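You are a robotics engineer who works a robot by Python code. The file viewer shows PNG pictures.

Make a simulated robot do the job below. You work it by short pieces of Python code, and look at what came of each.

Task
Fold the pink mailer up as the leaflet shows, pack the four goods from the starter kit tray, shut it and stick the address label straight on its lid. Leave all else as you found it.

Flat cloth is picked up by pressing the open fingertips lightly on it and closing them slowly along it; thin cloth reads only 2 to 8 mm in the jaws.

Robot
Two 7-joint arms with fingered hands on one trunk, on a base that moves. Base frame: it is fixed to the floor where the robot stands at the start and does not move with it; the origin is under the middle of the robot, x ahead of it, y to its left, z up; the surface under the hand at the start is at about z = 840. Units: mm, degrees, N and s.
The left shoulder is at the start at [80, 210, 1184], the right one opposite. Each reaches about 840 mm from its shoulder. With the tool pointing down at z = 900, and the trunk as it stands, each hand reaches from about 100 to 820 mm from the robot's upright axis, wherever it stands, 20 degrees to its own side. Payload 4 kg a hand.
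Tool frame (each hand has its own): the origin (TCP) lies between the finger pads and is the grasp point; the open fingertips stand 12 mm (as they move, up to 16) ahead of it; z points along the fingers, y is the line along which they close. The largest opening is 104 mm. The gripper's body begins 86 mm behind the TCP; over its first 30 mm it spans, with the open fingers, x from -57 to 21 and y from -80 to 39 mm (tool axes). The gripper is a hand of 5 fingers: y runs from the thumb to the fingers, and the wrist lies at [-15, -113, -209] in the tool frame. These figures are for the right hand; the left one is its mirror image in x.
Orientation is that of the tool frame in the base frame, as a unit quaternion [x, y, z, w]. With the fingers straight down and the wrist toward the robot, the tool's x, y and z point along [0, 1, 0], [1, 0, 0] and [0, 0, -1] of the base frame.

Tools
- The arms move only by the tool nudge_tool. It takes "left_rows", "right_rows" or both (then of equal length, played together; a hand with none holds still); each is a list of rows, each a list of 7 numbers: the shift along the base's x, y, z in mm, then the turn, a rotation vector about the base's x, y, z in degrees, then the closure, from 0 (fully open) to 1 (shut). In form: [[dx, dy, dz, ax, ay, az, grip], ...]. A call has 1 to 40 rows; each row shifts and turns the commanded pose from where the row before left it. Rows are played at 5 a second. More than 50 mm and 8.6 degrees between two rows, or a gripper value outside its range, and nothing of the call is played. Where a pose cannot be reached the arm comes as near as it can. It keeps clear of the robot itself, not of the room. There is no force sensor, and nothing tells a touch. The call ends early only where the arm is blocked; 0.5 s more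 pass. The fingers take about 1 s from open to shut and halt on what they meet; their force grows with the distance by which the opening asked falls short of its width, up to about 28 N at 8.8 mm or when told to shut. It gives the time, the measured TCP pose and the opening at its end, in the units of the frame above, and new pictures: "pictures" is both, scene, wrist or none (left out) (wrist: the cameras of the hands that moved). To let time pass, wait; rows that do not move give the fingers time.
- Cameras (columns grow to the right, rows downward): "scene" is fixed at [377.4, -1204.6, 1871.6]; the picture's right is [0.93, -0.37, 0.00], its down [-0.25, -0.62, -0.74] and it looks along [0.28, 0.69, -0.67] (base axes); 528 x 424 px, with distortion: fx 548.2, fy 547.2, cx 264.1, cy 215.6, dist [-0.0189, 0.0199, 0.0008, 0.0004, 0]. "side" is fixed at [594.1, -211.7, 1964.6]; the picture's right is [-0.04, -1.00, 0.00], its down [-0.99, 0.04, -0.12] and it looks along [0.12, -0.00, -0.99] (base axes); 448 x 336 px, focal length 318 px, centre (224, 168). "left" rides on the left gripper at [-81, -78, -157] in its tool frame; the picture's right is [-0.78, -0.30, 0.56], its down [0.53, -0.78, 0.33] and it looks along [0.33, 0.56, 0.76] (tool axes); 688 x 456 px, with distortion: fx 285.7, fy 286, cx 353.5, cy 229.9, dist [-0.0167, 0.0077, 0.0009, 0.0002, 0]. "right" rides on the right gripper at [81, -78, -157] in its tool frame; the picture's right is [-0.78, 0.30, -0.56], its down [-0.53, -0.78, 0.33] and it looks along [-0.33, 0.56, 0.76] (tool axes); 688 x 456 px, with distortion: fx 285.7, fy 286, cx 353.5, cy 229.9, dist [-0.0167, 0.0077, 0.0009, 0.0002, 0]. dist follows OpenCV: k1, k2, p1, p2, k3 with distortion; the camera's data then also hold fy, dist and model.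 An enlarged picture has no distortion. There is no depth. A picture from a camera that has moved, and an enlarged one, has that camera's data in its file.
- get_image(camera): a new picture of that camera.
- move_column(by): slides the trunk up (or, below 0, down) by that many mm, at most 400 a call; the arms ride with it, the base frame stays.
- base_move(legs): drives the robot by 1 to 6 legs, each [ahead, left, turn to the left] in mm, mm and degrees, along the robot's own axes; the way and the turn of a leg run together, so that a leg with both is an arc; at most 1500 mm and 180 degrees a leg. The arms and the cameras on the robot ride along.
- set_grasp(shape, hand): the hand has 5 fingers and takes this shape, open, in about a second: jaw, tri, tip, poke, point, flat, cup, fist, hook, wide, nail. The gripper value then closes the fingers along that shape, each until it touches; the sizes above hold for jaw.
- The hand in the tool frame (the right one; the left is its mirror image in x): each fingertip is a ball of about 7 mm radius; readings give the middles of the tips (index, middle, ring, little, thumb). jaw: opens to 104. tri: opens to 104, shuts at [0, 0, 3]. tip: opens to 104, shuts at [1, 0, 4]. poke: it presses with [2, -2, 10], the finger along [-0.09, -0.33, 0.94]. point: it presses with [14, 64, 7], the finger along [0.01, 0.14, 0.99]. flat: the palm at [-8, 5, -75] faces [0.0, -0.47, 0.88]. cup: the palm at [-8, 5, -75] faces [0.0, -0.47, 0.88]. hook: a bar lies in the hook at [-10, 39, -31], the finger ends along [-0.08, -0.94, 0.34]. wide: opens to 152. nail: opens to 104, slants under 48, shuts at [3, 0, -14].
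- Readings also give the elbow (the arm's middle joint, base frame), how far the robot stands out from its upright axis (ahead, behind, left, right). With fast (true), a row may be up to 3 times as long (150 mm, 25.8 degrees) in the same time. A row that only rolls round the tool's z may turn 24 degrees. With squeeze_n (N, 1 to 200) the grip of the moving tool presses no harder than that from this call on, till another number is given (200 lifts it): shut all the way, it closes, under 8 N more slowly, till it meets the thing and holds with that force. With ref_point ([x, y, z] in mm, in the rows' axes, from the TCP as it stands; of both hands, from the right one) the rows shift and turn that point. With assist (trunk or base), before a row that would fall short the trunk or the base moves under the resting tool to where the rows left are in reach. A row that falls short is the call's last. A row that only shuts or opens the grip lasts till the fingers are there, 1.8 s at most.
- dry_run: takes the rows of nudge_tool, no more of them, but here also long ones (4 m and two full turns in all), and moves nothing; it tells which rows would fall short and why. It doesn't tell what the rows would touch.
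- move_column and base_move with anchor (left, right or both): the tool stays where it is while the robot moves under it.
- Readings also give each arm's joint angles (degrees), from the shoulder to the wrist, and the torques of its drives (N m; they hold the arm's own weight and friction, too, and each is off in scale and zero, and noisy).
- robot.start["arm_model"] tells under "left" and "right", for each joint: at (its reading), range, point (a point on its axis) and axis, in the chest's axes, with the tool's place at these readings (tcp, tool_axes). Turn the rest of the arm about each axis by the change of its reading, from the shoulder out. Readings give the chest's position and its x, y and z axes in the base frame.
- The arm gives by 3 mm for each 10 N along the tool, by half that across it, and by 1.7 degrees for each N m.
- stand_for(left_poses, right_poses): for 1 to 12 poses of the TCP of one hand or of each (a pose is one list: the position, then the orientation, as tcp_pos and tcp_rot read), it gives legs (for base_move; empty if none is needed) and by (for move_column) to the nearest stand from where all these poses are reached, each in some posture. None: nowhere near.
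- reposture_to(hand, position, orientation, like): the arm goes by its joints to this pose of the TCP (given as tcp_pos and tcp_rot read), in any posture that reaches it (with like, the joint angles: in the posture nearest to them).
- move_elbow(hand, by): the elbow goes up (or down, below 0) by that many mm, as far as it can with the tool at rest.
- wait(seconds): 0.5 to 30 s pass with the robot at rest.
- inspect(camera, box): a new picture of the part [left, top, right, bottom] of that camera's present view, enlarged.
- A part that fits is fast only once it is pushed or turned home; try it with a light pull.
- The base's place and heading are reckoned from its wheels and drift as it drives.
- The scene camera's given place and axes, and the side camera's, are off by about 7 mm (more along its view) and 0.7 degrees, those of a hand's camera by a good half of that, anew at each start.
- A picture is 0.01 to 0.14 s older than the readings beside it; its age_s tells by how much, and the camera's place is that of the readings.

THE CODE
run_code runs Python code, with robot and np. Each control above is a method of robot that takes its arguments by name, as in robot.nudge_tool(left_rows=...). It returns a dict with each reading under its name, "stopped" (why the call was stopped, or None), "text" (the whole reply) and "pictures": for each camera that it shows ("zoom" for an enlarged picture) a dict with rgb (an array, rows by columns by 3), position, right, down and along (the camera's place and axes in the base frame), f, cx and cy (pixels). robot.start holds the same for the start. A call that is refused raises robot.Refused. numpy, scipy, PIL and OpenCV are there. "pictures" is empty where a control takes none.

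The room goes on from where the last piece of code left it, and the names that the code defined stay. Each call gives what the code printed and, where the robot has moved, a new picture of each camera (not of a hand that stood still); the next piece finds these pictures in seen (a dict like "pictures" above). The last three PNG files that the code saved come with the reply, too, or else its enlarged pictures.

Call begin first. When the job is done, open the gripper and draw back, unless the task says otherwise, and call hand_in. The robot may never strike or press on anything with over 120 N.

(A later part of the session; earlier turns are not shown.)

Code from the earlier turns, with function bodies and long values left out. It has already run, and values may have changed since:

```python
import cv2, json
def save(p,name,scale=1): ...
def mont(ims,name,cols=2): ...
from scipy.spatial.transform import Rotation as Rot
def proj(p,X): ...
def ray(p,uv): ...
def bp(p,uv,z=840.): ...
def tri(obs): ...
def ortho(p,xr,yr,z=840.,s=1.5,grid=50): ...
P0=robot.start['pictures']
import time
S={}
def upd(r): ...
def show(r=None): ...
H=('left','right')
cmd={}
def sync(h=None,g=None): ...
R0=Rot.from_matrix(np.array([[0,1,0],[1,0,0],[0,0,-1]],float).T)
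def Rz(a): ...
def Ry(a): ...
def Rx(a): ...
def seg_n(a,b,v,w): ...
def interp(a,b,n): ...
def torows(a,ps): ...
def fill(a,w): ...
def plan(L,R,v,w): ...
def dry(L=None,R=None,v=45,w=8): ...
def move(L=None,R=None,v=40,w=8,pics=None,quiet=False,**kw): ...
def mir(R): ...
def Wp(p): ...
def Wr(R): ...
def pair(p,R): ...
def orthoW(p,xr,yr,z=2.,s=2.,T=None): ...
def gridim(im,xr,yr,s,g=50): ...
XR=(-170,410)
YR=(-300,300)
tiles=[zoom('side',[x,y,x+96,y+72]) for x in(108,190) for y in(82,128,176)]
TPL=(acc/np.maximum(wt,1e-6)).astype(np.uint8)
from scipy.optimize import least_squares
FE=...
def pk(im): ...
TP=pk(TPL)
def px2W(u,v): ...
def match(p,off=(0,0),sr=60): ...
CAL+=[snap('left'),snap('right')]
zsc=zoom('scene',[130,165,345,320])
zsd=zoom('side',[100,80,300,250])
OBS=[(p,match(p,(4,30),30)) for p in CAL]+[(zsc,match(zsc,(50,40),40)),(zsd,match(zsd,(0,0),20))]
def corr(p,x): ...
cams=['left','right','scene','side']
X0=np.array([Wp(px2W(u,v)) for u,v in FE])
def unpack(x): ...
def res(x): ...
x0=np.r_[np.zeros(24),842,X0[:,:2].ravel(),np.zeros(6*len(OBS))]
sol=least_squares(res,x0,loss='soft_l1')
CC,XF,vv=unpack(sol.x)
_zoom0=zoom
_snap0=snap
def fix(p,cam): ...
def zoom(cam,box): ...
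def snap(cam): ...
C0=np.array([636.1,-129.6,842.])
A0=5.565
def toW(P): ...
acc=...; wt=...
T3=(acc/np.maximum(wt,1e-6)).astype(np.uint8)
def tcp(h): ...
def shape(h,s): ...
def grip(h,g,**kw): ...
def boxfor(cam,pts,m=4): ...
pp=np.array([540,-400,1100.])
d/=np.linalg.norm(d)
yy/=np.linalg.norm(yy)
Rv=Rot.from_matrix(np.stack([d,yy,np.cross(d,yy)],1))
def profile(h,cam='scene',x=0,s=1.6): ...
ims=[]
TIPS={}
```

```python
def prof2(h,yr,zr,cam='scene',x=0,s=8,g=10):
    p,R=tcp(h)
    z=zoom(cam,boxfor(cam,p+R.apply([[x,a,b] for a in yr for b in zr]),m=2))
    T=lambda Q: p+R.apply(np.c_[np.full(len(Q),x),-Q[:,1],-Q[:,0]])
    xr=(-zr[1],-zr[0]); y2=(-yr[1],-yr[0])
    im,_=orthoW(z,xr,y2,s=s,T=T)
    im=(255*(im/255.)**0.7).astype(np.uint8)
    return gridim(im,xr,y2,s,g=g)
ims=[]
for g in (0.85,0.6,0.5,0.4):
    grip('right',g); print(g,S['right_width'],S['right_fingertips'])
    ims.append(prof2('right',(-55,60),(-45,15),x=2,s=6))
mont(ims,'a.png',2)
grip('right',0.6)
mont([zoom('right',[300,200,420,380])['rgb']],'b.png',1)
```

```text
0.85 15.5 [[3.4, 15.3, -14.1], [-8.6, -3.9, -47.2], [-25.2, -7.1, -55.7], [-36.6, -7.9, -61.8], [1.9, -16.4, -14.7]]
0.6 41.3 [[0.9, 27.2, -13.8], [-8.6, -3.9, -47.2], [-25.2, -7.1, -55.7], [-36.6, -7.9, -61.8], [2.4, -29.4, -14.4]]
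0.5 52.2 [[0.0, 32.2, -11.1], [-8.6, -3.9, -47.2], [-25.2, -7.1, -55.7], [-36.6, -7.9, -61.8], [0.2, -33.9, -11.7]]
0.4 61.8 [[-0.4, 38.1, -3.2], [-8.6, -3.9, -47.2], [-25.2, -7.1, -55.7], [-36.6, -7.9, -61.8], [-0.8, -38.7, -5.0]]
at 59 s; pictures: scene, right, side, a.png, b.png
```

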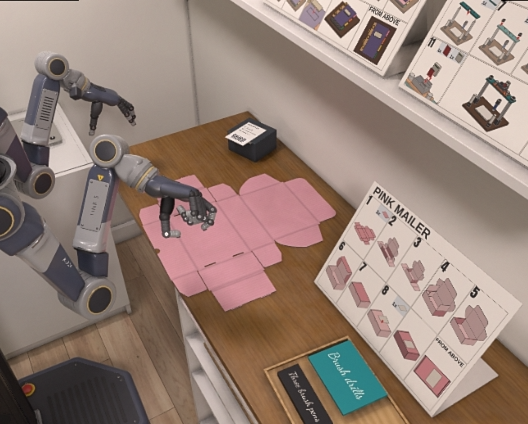

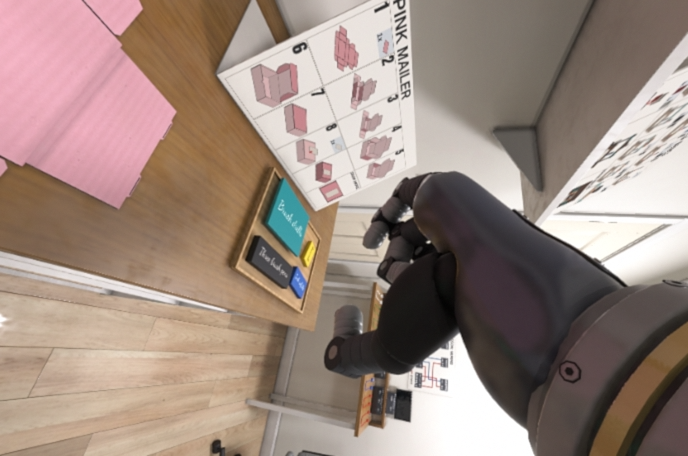

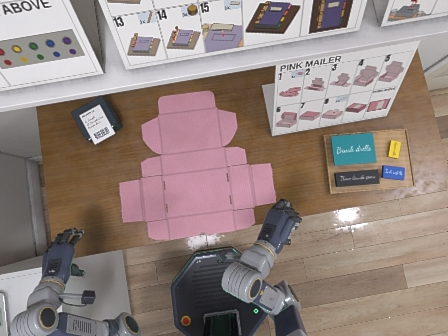

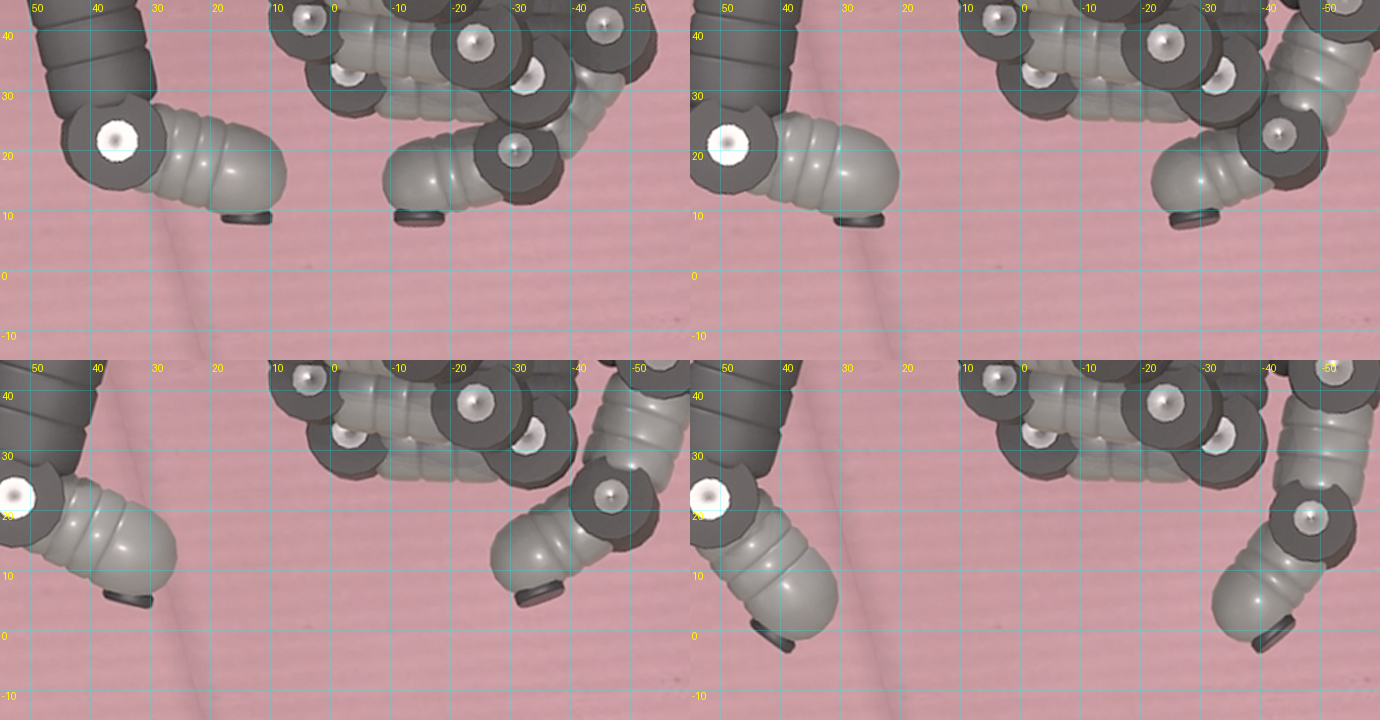

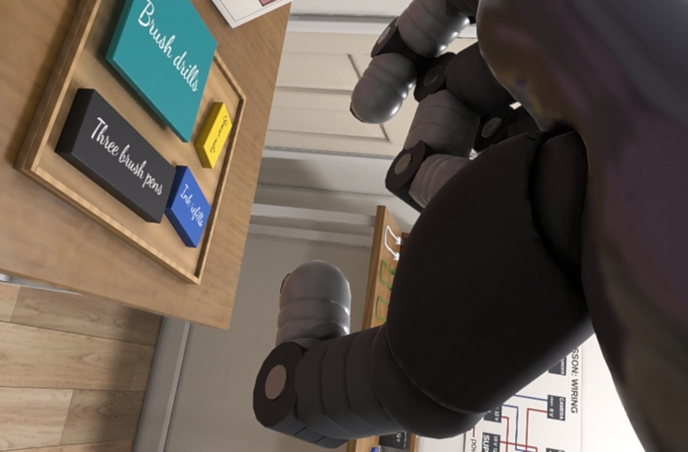

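```python
FI={'index':0,'middle':1,'ring':2,'little':3,'thumb':4}
def tipoff(h,f='index'): return np.array(S[h+'_fingertips'][FI[f]],float)
def tipW(h,f='index'):
    p,R=tcp(h); return toW(p+R.apply(tipoff(h,f)))
def ori(yaw=0,pitch=0,roll=0): return Rz(yaw)*Ry(-pitch)*Rx(roll)*R0
def at(off,pW,RW,g=None):
    R=Wr(RW); return (Wp(np.array(pW,float))-R.apply(off),R,g)
def mv(h,wps,**kw): return move(**{h[0].upper():wps},**kw)
def settle(h,n=1,tol=0.6):
    # free air only: take out the offset between my tracked command and the measured pose
    for _ in range(n):
        p,R=tcp(h); e=cmd[h][0]-p; a=np.degrees((cmd[h][1]*R.inv()).as_rotvec())
        if np.linalg.norm(e)<tol and np.linalg.norm(a)<0.4: break
        if np.linalg.norm(e)>12: print('settle: too far',e); break
        upd(robot.nudge_tool(**{h+'_rows':[[*map(float,e),*map(float,a),float(cmd[h][2])]]}))
    return np.round(tcp(h)[0]-cmd[h][0],1)
shape('left','poke'); oL=tipoff('left'); print(oL)
RL=ori(-60,10)
mv('right',[(Wp([-120,-330,160]),Wr(ori(30)))])
mv('left',[at(oL,[0,20,120],RL),at(oL,[0,20,25],RL)])
print(settle('left',2))
for z in (16,13,11,10,9,8,7,6,5):
    mv('left',[at(oL,[0,20,z],RL)],quiet=True); print(z,np.round(tipW('left'),1),np.round(toW(tcp('left')[0])-toW(cmd['left'][0]),1),tipoff('left'),np.round(S['left_joint torques'],1))
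```

```text
[-1.1  7.2  5.5]
right err [-1.7 -1.4  6. ] [ 0.1 -0.3  0.2] w 41.4 J [  29   24   11  109   33 -114  -51] elz 1002
left err [ 0.  -1.6  1. ] [-0.3 -0.4  0.1] w 0.2 J [  4  24 -17  74  44 -66 -54] elz 1001
[-1.  -1.9 -0.1]
16 [-5.6 24.9 16.9] [-1.  -1.3 -0.3] [-2.  -0.1  3. ] [0.2 7.  0.7 6.6 0.8 0.9 0.1]
13 [-4.9 27.  13.3] [-0.3  0.8 -0.9] [-2.  -0.1  3. ] [0.3 7.3 0.9 7.  0.8 0.8 0.1]
11 [-4.  26.8 11.5] [ 0.6  0.7 -0.7] [-2.  -0.1  3. ] [-0.   6.6  0.7  6.9  0.8  0.8  0.1]
10 [-4.4 27.3 10.8] [ 0.2  1.1 -0.4] [-2.  -0.1  3. ] [0.3 7.3 0.9 6.8 0.8 0.8 0.1]
9 [-5.3 26.   9.8] [-0.7 -0.1 -0.4] [-2.  -0.1  3. ] [-0.1  6.7  0.5  6.9  0.7  0.8  0.1]
8 [-5.  26.7  9.3] [-0.4  0.6  0.1] [-2.  -0.1  3. ] [0.3 6.8 0.8 7.2 0.8 0.6 0.1]
7 [-4.5 27.5  7.9] [ 0.1  1.3 -0.3] [-2.  -0.1  3. ] [-0.   6.6  0.7  6.6  0.6  0.6  0.1]
6 [-7.8 25.5  8. ] [-2.2 -0.2  1.2] [-3.1 -0.2  3.4] [-0.1  6.7  0.5  6.5  0.7  0.7  0.1]
5 [-6.4 26.4  7.2] [-1.7  0.5  0.7] [-2.2  0.1  2.8] [0.2 6.6 0.6 5.2 0.2 0.8 0. ]
at 72 s; pictures: scene, right, left, side
```

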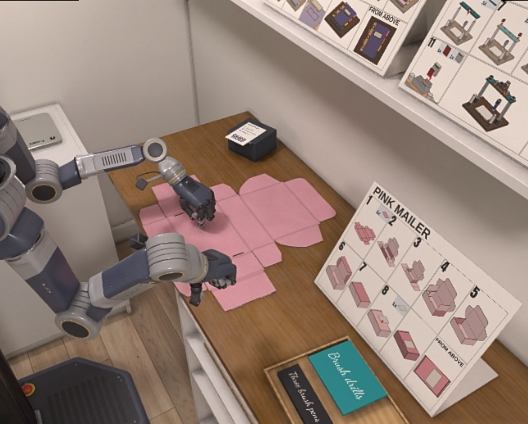

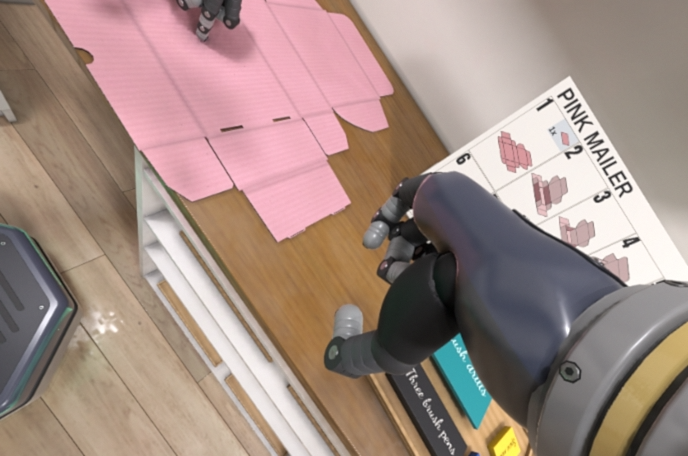

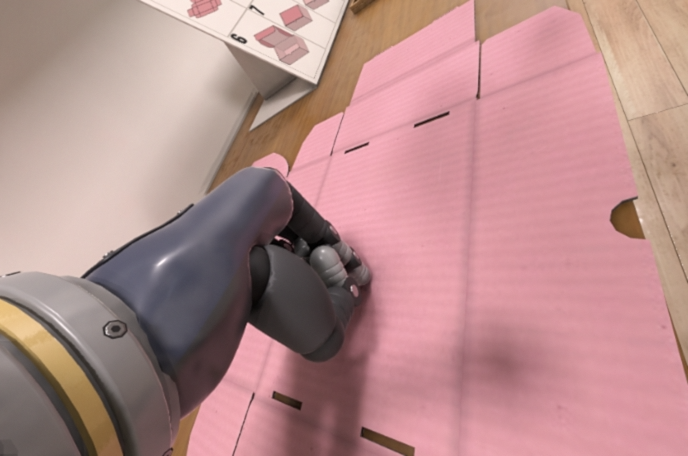

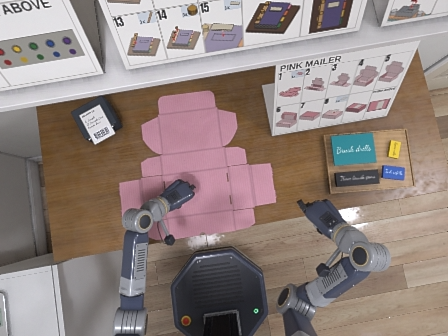

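```python
AM=robot.start['arm_model']
def fk(h,q,chest=None):
    m=AM[h]; Rm=Rot.identity(); t=np.zeros(3); pts=[];axs=[]
    for i in range(7):
        a=np.array(m['axis'][i]); p=np.array(m['point'][i])
        pts.append(Rm.apply(p)+t); axs.append(Rm.apply(a))
        Ri=Rot.from_rotvec(a/np.linalg.norm(a)*np.radians(q[i]-m['at'][i])); ti=p-Ri.apply(p)
        t=Rm.apply(ti)+t; Rm=Rm*Ri
    P=Rm.apply(m['tcp'])+t; RR=Rm*Rot.from_matrix(np.array(m['tool_axes']).T)
    Cx=np.array(S['chest axes']).T; c=np.array(S['chest position'])
    return Cx@P+c,Rot.from_matrix(Cx)*RR,np.array(pts)@Cx.T+c,np.array(axs)@Cx.T
for h in H: print(np.round(fk(h,S[h+'_joint angles'])[0]-tcp(h)[0],1))
TB={}
def tare(h): TB[h]=np.array(S[h+'_joint torques'])
def force(h,f='index'):
    P,R,pts,axs=fk(h,S[h+'_joint angles']); X=P+R.apply(tipoff(h,f))
    J=np.cross(axs,(X-pts)/1000); dt=np.array(S[h+'_joint torques'])-TB[h]
    w=np.array([1,1,1,1,2,2,2.])
    F=-np.linalg.lstsq(J*w[:,None],dt*w,rcond=None)[0]
    return np.round(Rz(-A0).apply(F),1)
TB['left']=np.array([0.1,6.85,0.7,6.85,0.75,0.75,0.1])
for z in (4,3,2):
    mv('left',[at(oL,[0,20,z],RL)],quiet=True); print(z,np.round(tipW('left'),1),np.round(toW(tcp('left')[0])-toW(cmd['left'][0]),1),tipoff('left'),force('left'))
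grip('right',0.5); upd(robot.wait(seconds=0.5)); oT=tipoff('right','thumb'); print(S['right_fingertips'])
RR=ori(80,8)
wp=[at(oT,[0,-290,80],RR),at(oT,[0,-285,22],RR)]
print(dry(R=wp)[:300])
mv('right',wp); print(settle('right',2)); print(tipW('right','thumb'),tipW('right'))
```

```text
[-1.3  0.5  2.1]
[-1.2 -0.7  0.9]
4 [-6.5 26.6  7.2] [-1.8  0.7  1.7] [-2.2  0.1  2.8] [-2.9 -1.1  5.3]
left err [-1.8  0.7  2.7] [-0.5 -0.2 -0.4] w 0.2 J [  5  24 -17  71  45 -64 -58] elz 1001
3 [-6.4 26.8  7.2] [-1.7  0.9  2.7] [-2.2  0.1  2.8] [-4.6 -0.  10. ]
left err [-1.7  0.6  3.7] [-0.5 -0.2 -0.4] w 0.2 J [  5  24 -17  71  45 -64 -58] elz 1001
2 [-6.3 26.7  7.2] [-1.6  0.8  3.7] [-2.2  0.1  2.8] [-3.3  0.9  9.2]
[[0.2, 33.6, -11.0], [-8.2, -4.4, -47.5], [-25.1, -6.4, -54.6], [-37.2, -8.4, -61.3], [0.4, -33.6, -11.6]]
every row is in reach
right fingertips at the last pose, as now bent (base frame): [[669.0, -348.0, 875.0], [673.0, -390.0, 905.0], [690.0, -396.0, 913.0], [702.0, -398.0, 919.0], [663.0, -414.0, 866.0]]
right err [2.  2.4 1.6] [ 0.5 -0.2  0.2] w 52.4 J [  22   43    0   43   44  -96 -101] elz 1052
[-0.5  0.4  2.3]
[  -0.45613525 -284.54251209   24.35954752] [  11.23048633 -218.93319664   33.02445385]
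at 79 s; pictures: scene, right, side
```

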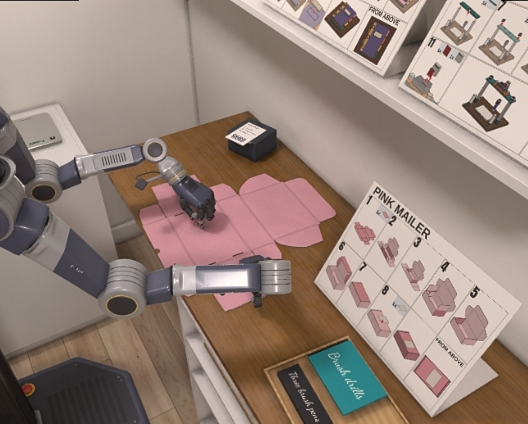

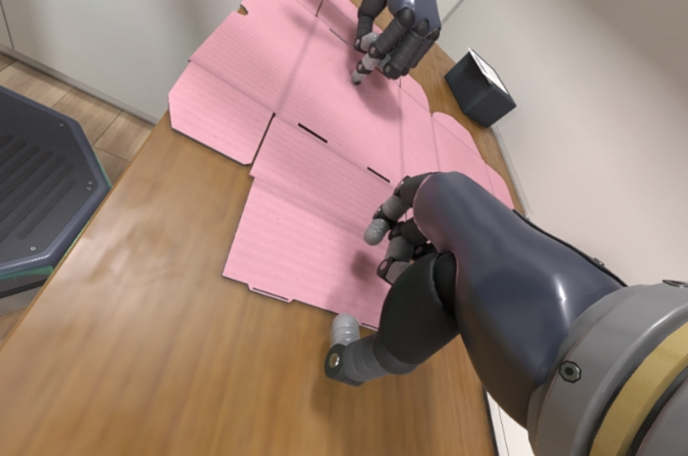

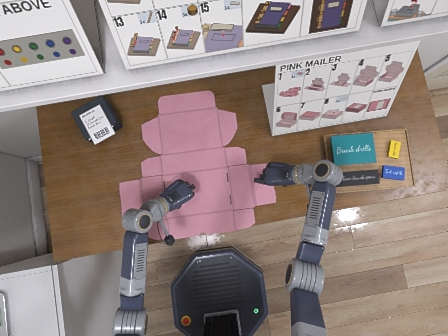

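```python
def st(h,f='index',lab=''):
    print(lab,h[0],'tip',np.round(tipW(h,f),1),'err',np.round(toW(tcp(h)[0])-toW(cmd[h][0]),1),'off',tipoff(h,f),'F',force(h,f) if h in TB else '')
tare('right')
for z in (16,12,10,8,7,6,5):
    mv('right',[at(oT,[0,-283,z],RR)],quiet=True); st('right','thumb',z)
mont([zoom('right',[290,280,400,390])['rgb']],'a.png',1)
```

```text
16 r tip [  -0.8 -281.9   17.1] err [-0.8  1.1  1. ] off [  0.4 -33.6 -11.6] F [-0.1 -0.1  1.1]
12 r tip [  -1.2 -282.    13.8] err [-1.2  1.   1.7] off [  0.4 -33.6 -11.6] F [-0.1  0.4  1.1]
10 r tip [  -1.6 -284.1   12.3] err [-1.7 -1.1  2.2] off [  0.4 -33.6 -11.6] F [-0.1  0.7  0.4]
8 r tip [  -1.8 -284.2    9.9] err [-1.9 -1.2  1.8] off [  0.4 -33.6 -11.6] F [ 0.1 -0.6  0.8]
right err [-2.1 -2.2  3.5] [-0.1 -0.   0.1] w 52.4 J [  22   42    0   42   44  -94 -103] elz 1048
7 r tip [  -2.3 -285.    10.6] err [-2.3 -2.   3.5] off [  0.4 -33.6 -11.6] F [0.6 0.3 0.7]
right err [-2.1 -2.3  4.3] [-0.1 -0.   0.1] w 52.4 J [  22   42    0   41   44  -94 -103] elz 1049
6 r tip [  -2.3 -285.1   10.4] err [-2.4 -2.1  4.3] off [  0.4 -33.6 -11.6] F [0.5 0.1 1.4]
right err [-1.5 -1.8  2.7] [-0.1 -0.   0.1] w 52.4 J [  22   43    0   41   44  -94 -103] elz 1049
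5 r tip [  -1.7 -284.6    7.8] err [-1.7 -1.6  2.7] off [  0.4 -33.6 -11.6] F [-0.1  0.5  0.6]
at 83 s; pictures: scene, right, side, a.png
```

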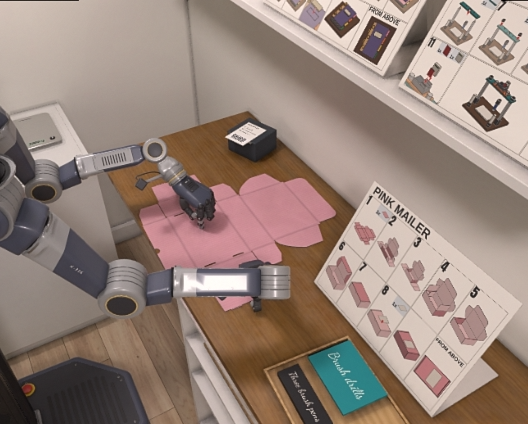

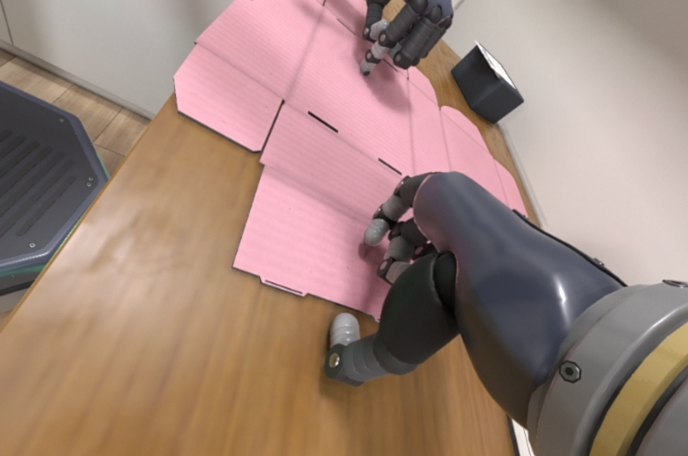

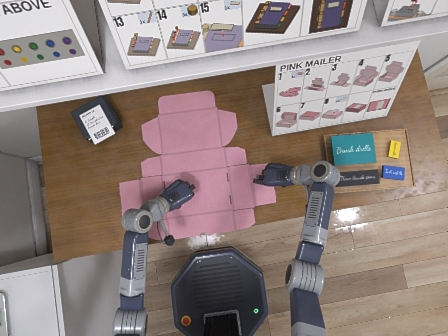

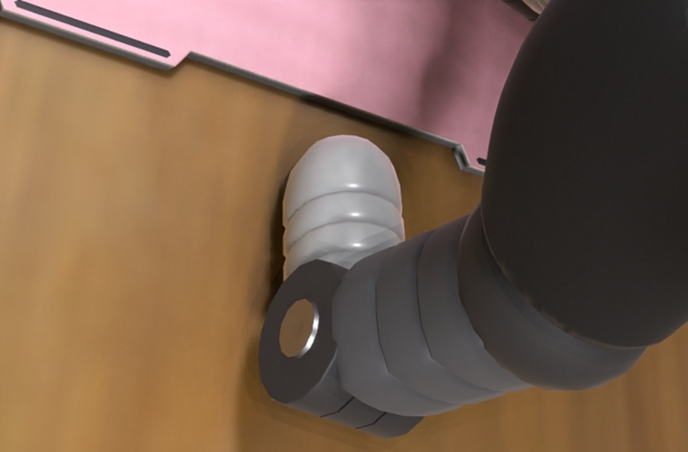

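```python
for z in (4,3,2,1):
    mv('right',[at(oT,[0,-283,z],RR)],quiet=True); st('right','thumb',z)
    if force('right','thumb')[2]>2.5: break
ims=[]
zz=z
for y in (-276,-272,-268,-264):
    mv('right',[at(oT,[0,y,zz],RR)],quiet=True,v=4); st('right','thumb',y); ims.append(zoom('right',[270,260,410,380])['rgb'])
mont(ims,'a.png',2)
```

```text
right err [-1.5 -1.3  3. ] [-0.1 -0.   0.1] w 52.4 J [  22   42    0   41   44  -94 -103] elz 1050
4 r tip [  -1.6 -284.1    7.1] err [-1.7 -1.1  3. ] off [  0.4 -33.6 -11.6] F [0.1 0.2 1.2]
right err [-0.2 -1.4  2.9] [-0.1 -0.   0.1] w 52.4 J [  22   43    0   41   44  -94 -103] elz 1048
3 r tip [  -0.3 -284.4    6. ] err [-0.4 -1.4  2.9] off [  0.4 -33.6 -11.6] F [0.4 0.  0.9]
right err [ 0.1 -1.6  3.5] [-0.1 -0.   0.1] w 52.3 J [  22   43    0   40   44  -93 -103] elz 1048
2 r tip [-1.000e-01 -2.846e+02  5.600e+00] err [-0.1 -1.6  3.5] off [  0.4 -33.6 -11.6] F [-1.   0.8  3.3]
right err [-2.1 -1.6  3.9] [-0.2 -0.   0.1] w 51.6 J [  21   42    0   42   44  -93 -102] elz 1047
-276 r tip [  -2.2 -277.3    6. ] err [-2.2 -1.3  3.9] off [  0.4 -33.6 -11.6] F [-0.8 -1.3  3.9]
right err [-1.  -1.9  2.9] [-0.2 -0.1  0.1] w 51.5 J [  21   42    0   42   44  -93 -102] elz 1046
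-272 r tip [  -1.1 -273.8    5. ] err [-1.2 -1.8  2.9] off [  0.4 -33.6 -11.6] F [ 0.3 -1.3  3.9]
right err [-0.6 -4.7  3.6] [-0.4 -0.1 -0.2] w 52.3 J [  20   41    0   43   44  -93 -102] elz 1045
-268 r tip [  -1.9 -273.8    5.7] err [-1.  -4.6  3.6] off [  0.9 -35.  -11.6] F [-0.8 -7.1  5. ]
right err [-1.  -5.   4.5] [-0.4 -0.  -0. ] w 52.3 J [  20   41    0   43   44  -93 -101] elz 1045
-264 r tip [  -2.2 -270.1    6.6] err [-1.5 -4.9  4.5] off [  0.9 -35.  -11.6] F [-0.9 -7.6  3.9]
at 87 s; pictures: scene, right, side, a.png
```

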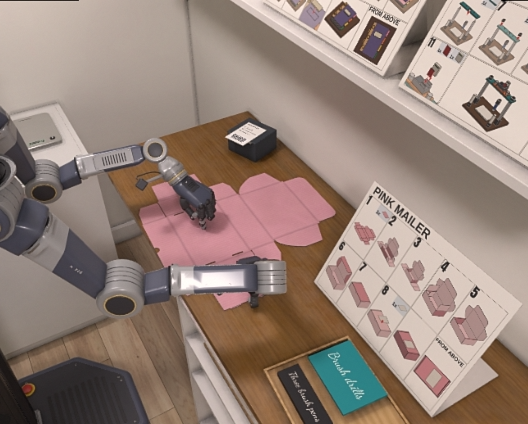

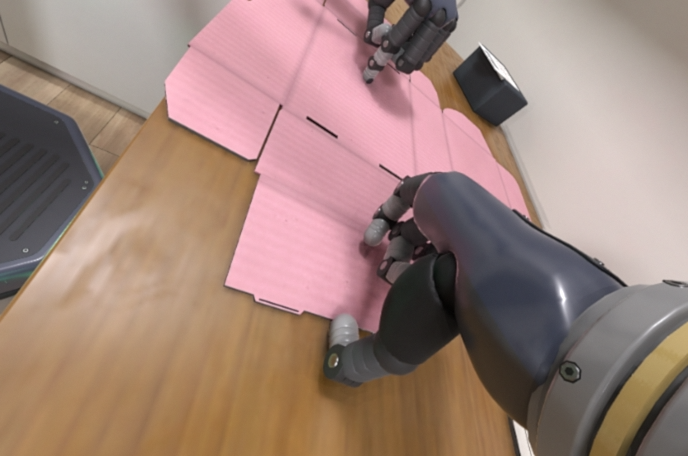

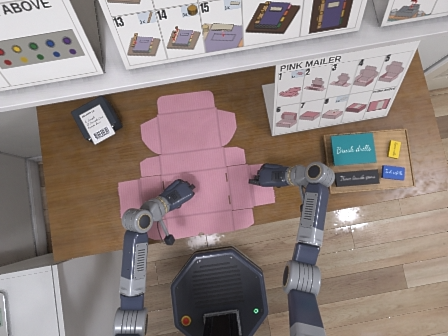

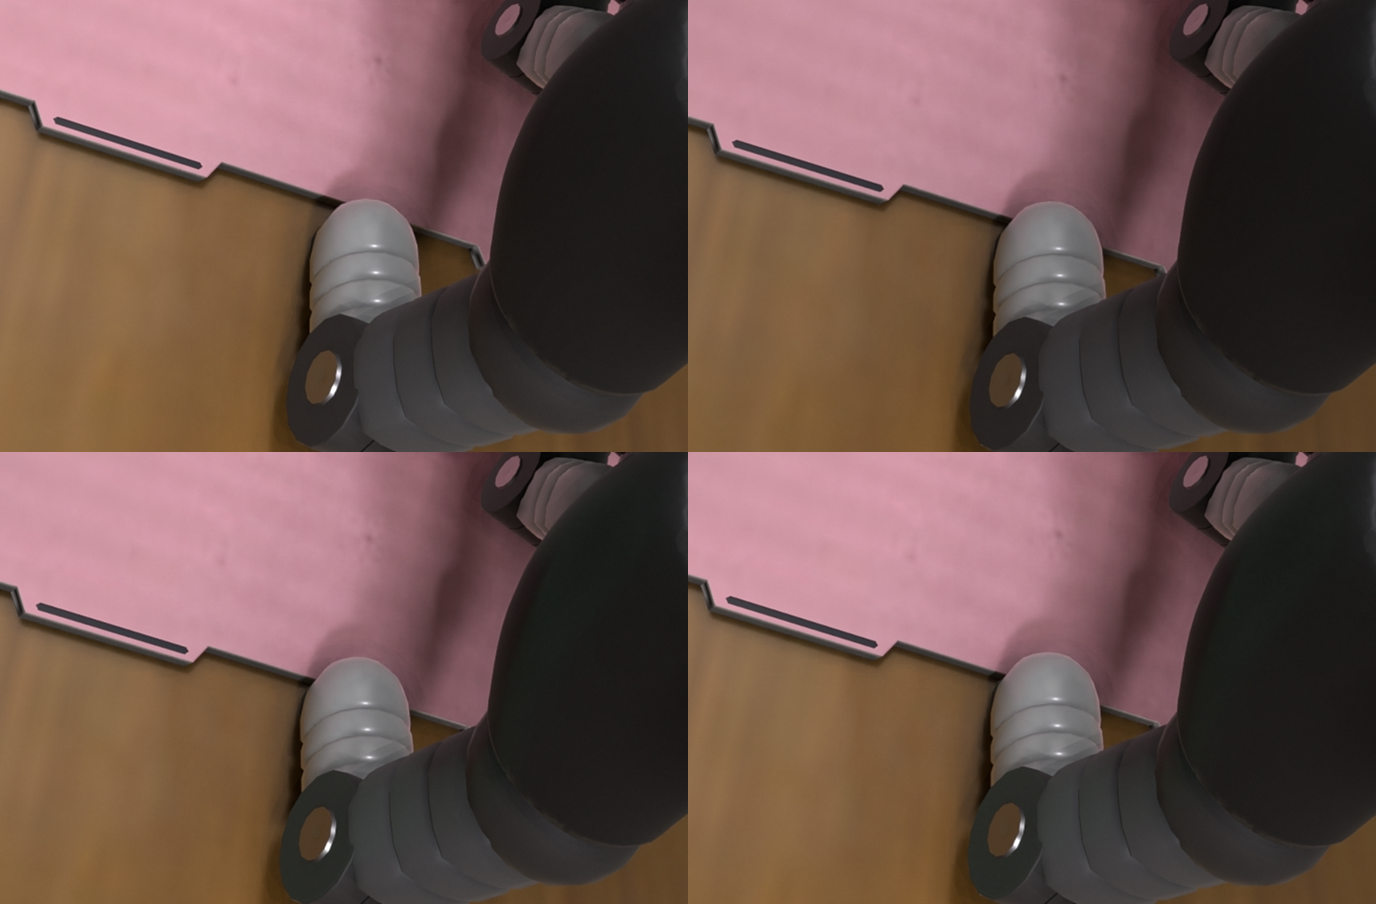

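```python
ims=[]
for z in (5,8,12,18):
    mv('right',[at(oT,[0,-264,z],RR)],quiet=True,v=2); st('right','thumb',z); ims.append(zoom('right',[210,220,410,380])['rgb'])
mont(ims,'a.png',2)
```

```text
right err [-2.1 -2.8  1.8] [-0.2  0.1  0.1] w 52.3 J [  20   41    0   44   44  -93 -101] elz 1044
5 r tip [  -3.1 -266.3    8.5] err [-2.4 -2.6  1.8] off [  1.2 -33.3 -13.1] F [-0.1 -4.6  0.8]
right err [-1.5 -1.8  2.6] [-0.1  0.1  0.1] w 50.9 J [  20   41    0   45   44  -94 -100] elz 1041
8 r tip [  -2.7 -265.8   10.7] err [-1.7 -1.6  2.6] off [  1.5 -33.9 -11.7] F [-0.4 -4.7  0.9]
right err [-0.6 -0.8  3. ] [-0.1  0.1  0.1] w 51.0 J [  20   41    0   46   44  -94 -100] elz 1041
12 r tip [  -1.8 -264.9   15.1] err [-0.7 -0.7  3. ] off [  1.5 -33.9 -11.7] F [-0.2 -1.4  0.8]
18 r tip [  -0.9 -265.4   18.9] err [-1.2 -1.8  0.9] off [  0.2 -33.2 -11.5] F [-0.   0.4  1.4]
at 91 s; pictures: scene, right, side, a.png
```

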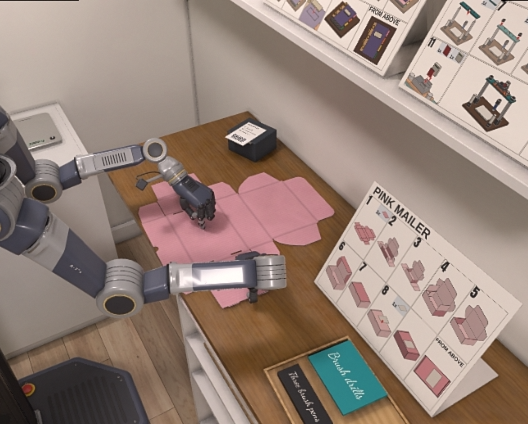

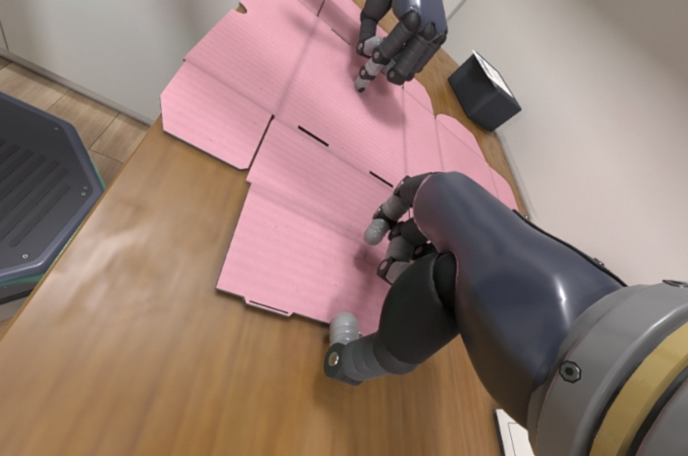

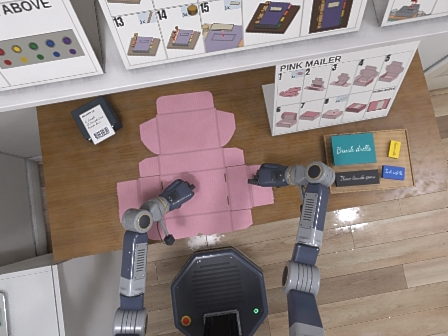

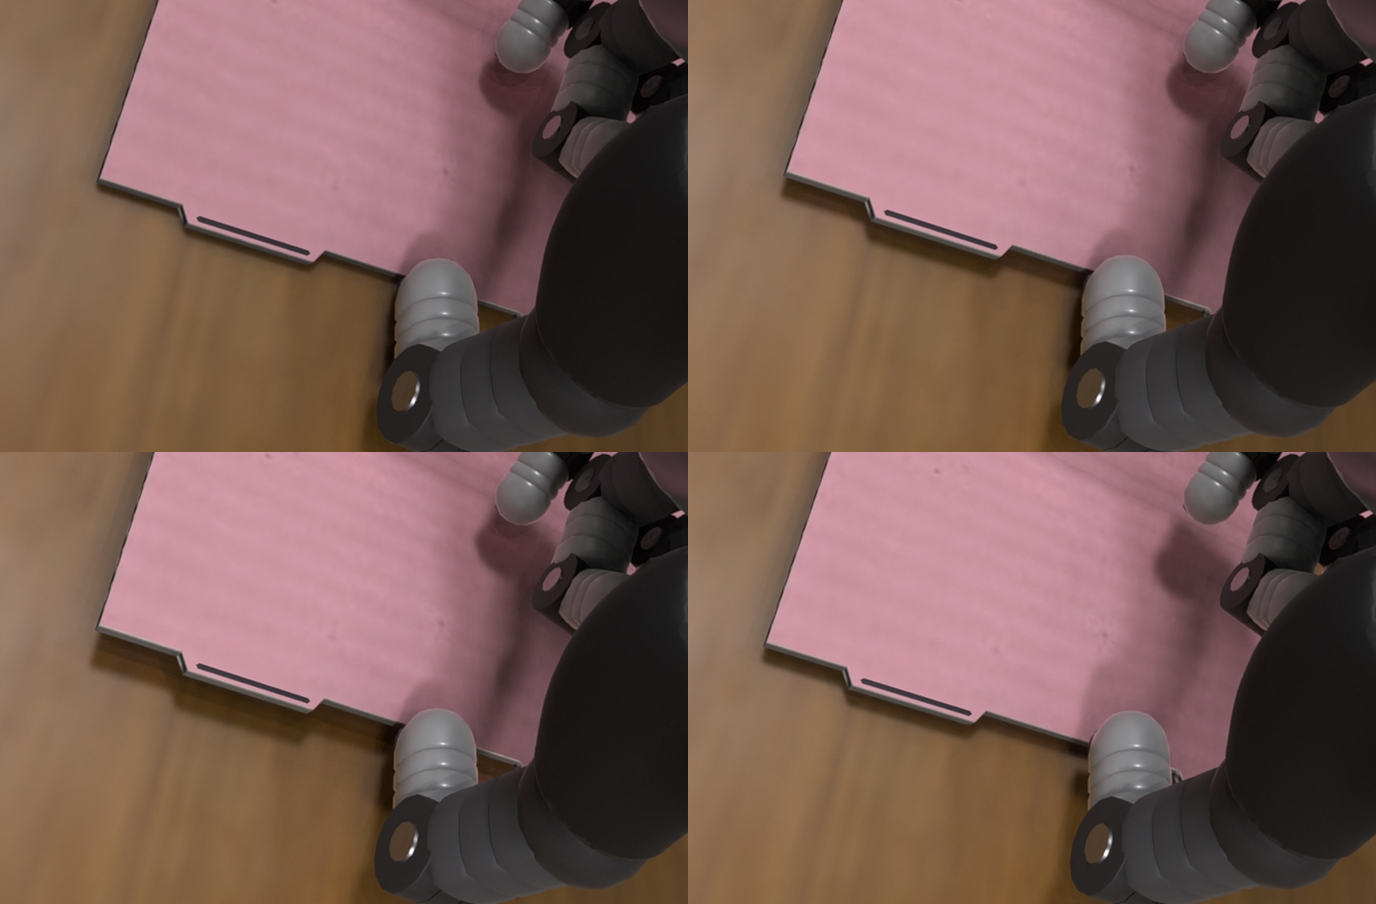

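```python
mv('right',[at(oT,[0,-290,60],RR),at(oT,[-120,-330,140],ori(40,10))],quiet=True)
ZT=-0.7; TH=1.8; ZM=ZT+TH/2
# panels: name -> (parent, hinge point, hinge axis, polygon)
PAN={}
def addp(n,par,hp,ax,poly): PAN[n]=(par,np.array([*hp,0.]),np.array([*ax,0.]),np.array([[*q,0.] for q in poly]))
addp('base',None,(0,0),(1,0),[(-75.5,-118),(75.5,-118),(75.5,118),(-75.5,118)])
addp('F','base',(-75.5,0),(0,1),[(-75.5,-115.3),(-148,-115.3),(-148,-10.5),(-141,-7.5),(-137.7,0),(-141,7.5),(-148,10.5),(-148,115.3),(-75.5,115.3)])
addp('B','base',(75.5,0),(0,-1),[(75.5,-115.3),(148.5,-115.3),(148.5,115.3),(75.5,115.3)])
addp('lid','B',(148.5,0),(0,-1),[(148.5,-107.5),(295.5,-107.5),(295.5,107.5),(148.5,107.5)])
addp('T','lid',(295.5,0),(0,-1),[(295.5,-102),(341,-102),(350,-100),(356,-95.5),(360.5,-89),(362.3,-80),(362.3,80),(360.5,89),(356,95.5),(350,100),(341,102),(295.5,102)])
for s,n in((1,'l'),(-1,'r')):
    ear=[(79,115.3),(79,182),(83,186),(130,186),(143,161),(146,115.3)]
    addp('eF'+n,'F',(0,s*115.3),(s,0),[(-a,s*b) for a,b in ear])
    addp('eB'+n,'B',(0,s*115.3),(s,0),[(a,s*b) for a,b in ear])
    addp('D'+n,'lid',(0,s*107.5),(s,0),[(a,s*b) for a,b in [(151,107.5),(153,118),(158,128),(167,139),(180,150),(195,160),(213,170.7),(266.5,170.7),(288.5,107.5)]])
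    addp('S'+n,'base',(0,s*118),(s,0),[(-77,s*118),(77,s*118),(77,s*191.7),(-77,s*191.7)])
    addp('P'+n,'S'+n,(0,s*191.7),(s,0),[(-72.7,s*191.7),(72.7,s*191.7),(72.5,s*198.3),(-72.5,s*198.3)])
    addp('I'+n,'P'+n,(0,s*198.3),(s,0),[(a,s*b) for a,b in [(-72.5,198.3),(72.5,198.3),(70,268.7),(54,268.7),(53,272),(27,272),(26,268.7),(-26,268.7),(-27,272),(-53,272),(-54,268.7),(-70,268.7)]])
M={k:0. for k in PAN if k!='base'}; M.update(x=0.,y=0.,a=0.,z=0.,rx=0.,ry=0.)
def rodr(ax,deg): return cv2.Rodrigues(np.asarray(ax,float)*np.radians(deg))[0]
def frames(m):
    Fr={'base':(rodr([0,0,1],m['a'])@rodr([1,0,0],m['rx'])@rodr([0,1,0],m['ry']),np.array([m['x'],m['y'],ZM+m['z']]))}
    for n,(par,hp,ax,poly) in PAN.items():
        if par is None: continue
        Rp,tp=Fr[par]; ang=m[n]
        if n[0] in 'PI' and ('J'+n[1]) in m: ang=m['J'+n[1]]/2
        Rl=rodr(ax,ang); Fr[n]=(Rp@Rl,Rp@(hp-Rl@hp)+tp)
    return Fr
for n in 'lr': M['J'+n]=0.; M.pop('P'+n); M.pop('I'+n)
def frames(m):
    Fr={'base':(rodr([0,0,1],m['a'])@rodr([1,0,0],m['rx'])@rodr([0,1,0],m['ry']),np.array([m['x'],m['y'],ZM+m['z']]))}
    for n,(par,hp,ax,poly) in PAN.items():
        if par is None: continue
        Rp,tp=Fr[par]; ang=m['J'+n[1]]/2 if n[0] in 'PI' else m[n]
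        Rl=rodr(ax,ang); Fr[n]=(Rp@Rl,Rp@(hp-Rl@hp)+tp)
    return Fr
def W2B(P): return C0+np.asarray(P)@rodr([0,0,1],A0).T
def polysW(m):
    Fr=frames(m); return {n:PAN[n][3]@Fr[n][0].T+Fr[n][1] for n in PAN}
def masks(p):
    f=cv2.GaussianBlur(p['rgb'].astype(np.float32),(0,0),0.7); R_,G,B=f[...,0],f[...,1],f[...,2]; s=R_+G+B+20
    pink=((R_-G)/s>0.045)&((B-G)/s>0.004)&(R_>B)&(R_>45)
    bg=((G-B)/s>0.02)&((R_-B)/s>0.05)
    pink=cv2.morphologyEx(pink.astype(np.uint8),cv2.MORPH_OPEN,np.ones((3,3)))>0
    return pink,bg
def rend(p,pw,ss=1):
    Hh,Ww=p['rgb'].shape[:2]; im=np.zeros((Hh//ss,Ww//ss),np.uint8)
    for n,P in pw.items():
        uv=proj(p,W2B(P))
        if uv[:,0].min()<-5000 or abs(uv).max()>6000: continue
        cv2.fillPoly(im,[np.round((uv-0.5)/ss*16).astype(np.int32)],255,cv2.LINE_AA,4)
    return im
def cost(m,V):
    pw=polysW(m); c=0
    for p,w in V: c+=cv2.mean(cv2.multiply(rend(p,pw),w,dtype=cv2.CV_32F))[0]/255
    return c*1000
def prep(ps):
    V=[]
    for p in ps:
        pink,bg=masks(p); w=np.where(pink,-1.,np.where(bg,1.,0.05)).astype(np.float32); V.append((p,w))
    return V
def fit(ps,keys,m=None,wide=(),it=4,quiet=False):
    m=dict(m or M); V=prep(ps); best=cost(m,V)
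    for k in wide:
        for a in range(-10,185,5):
            m2=dict(m); m2[k]=float(a); c=cost(m2,V)
            if c<best: best,m=c,m2
    for step in (8,4,2,1,0.5,0.25)[6-it-2 if it<=4 else 0:]:
        for rep in range(8):
            imp=False
            for k in keys:
                ks=k if isinstance(k,dict) else {k:(0.3 if k in('a','rx','ry') else 1)}
                for sg in (1,-1):
                    for _ in range(10):
                        m2=dict(m)
                        for kk,sc in ks.items(): m2[kk]+=sg*step*sc
                        c=cost(m2,V)
                        if c<best-1e-4: best,m,imp=c,m2,True
                        else: break
            if not imp: break
    if not quiet: print('fit',{k:round(v,1) for k,v in m.items() if abs(v)>0.01})
    return m
def over(p,m=None,sc=1):
    im=p['rgb'].copy()
    if sc!=1: im=cv2.resize(im,None,fx=sc,fy=sc,interpolation=cv2.INTER_CUBIC)
    o=im.copy()
    for n,P in polysW(m or M).items():
        uv=proj(p,W2B(P))
        if uv[:,0].min()<-5000 or abs(uv).max()>6000: continue
        cv2.polylines(o,[np.round((uv*sc-0.5)*16).astype(np.int32)],True,(0,255,255),1,cv2.LINE_AA,4)
    return cv2.addWeighted(o,0.6,im,0.4,0)
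def views(m=None,wrist=True,mg=8):
    P=W2B(np.concatenate(list(polysW(m or M).values())))
    ps=[zoom(c,boxfor(c,P,mg)) for c in('scene','side')]
    return ps+([snap('left'),snap('right')] if wrist else [])
ps=views(); t0=time.time(); M=fit(ps,['x','y','a']); print(time.time()-t0)
mont([over(p) for p in ps],'a.png',2); st('left')
```

```text
right err [-0.9 -2.9  1.8] [-0.1 -0.2 -0.6] w 52.6 J [  28   20   12  101   44 -105  -62] elz 995
fit {'x': -0.2, 'y': 8.2, 'a': -0.3}
3.3330864906311035
 l tip [-3.9 24.5  6.9] err [0.1 1.6 4.8] off [-3.1  2.8  4.7] F [-0.7  1.1  7.3]
at 93 s; pictures: scene, right, side, a.png
```

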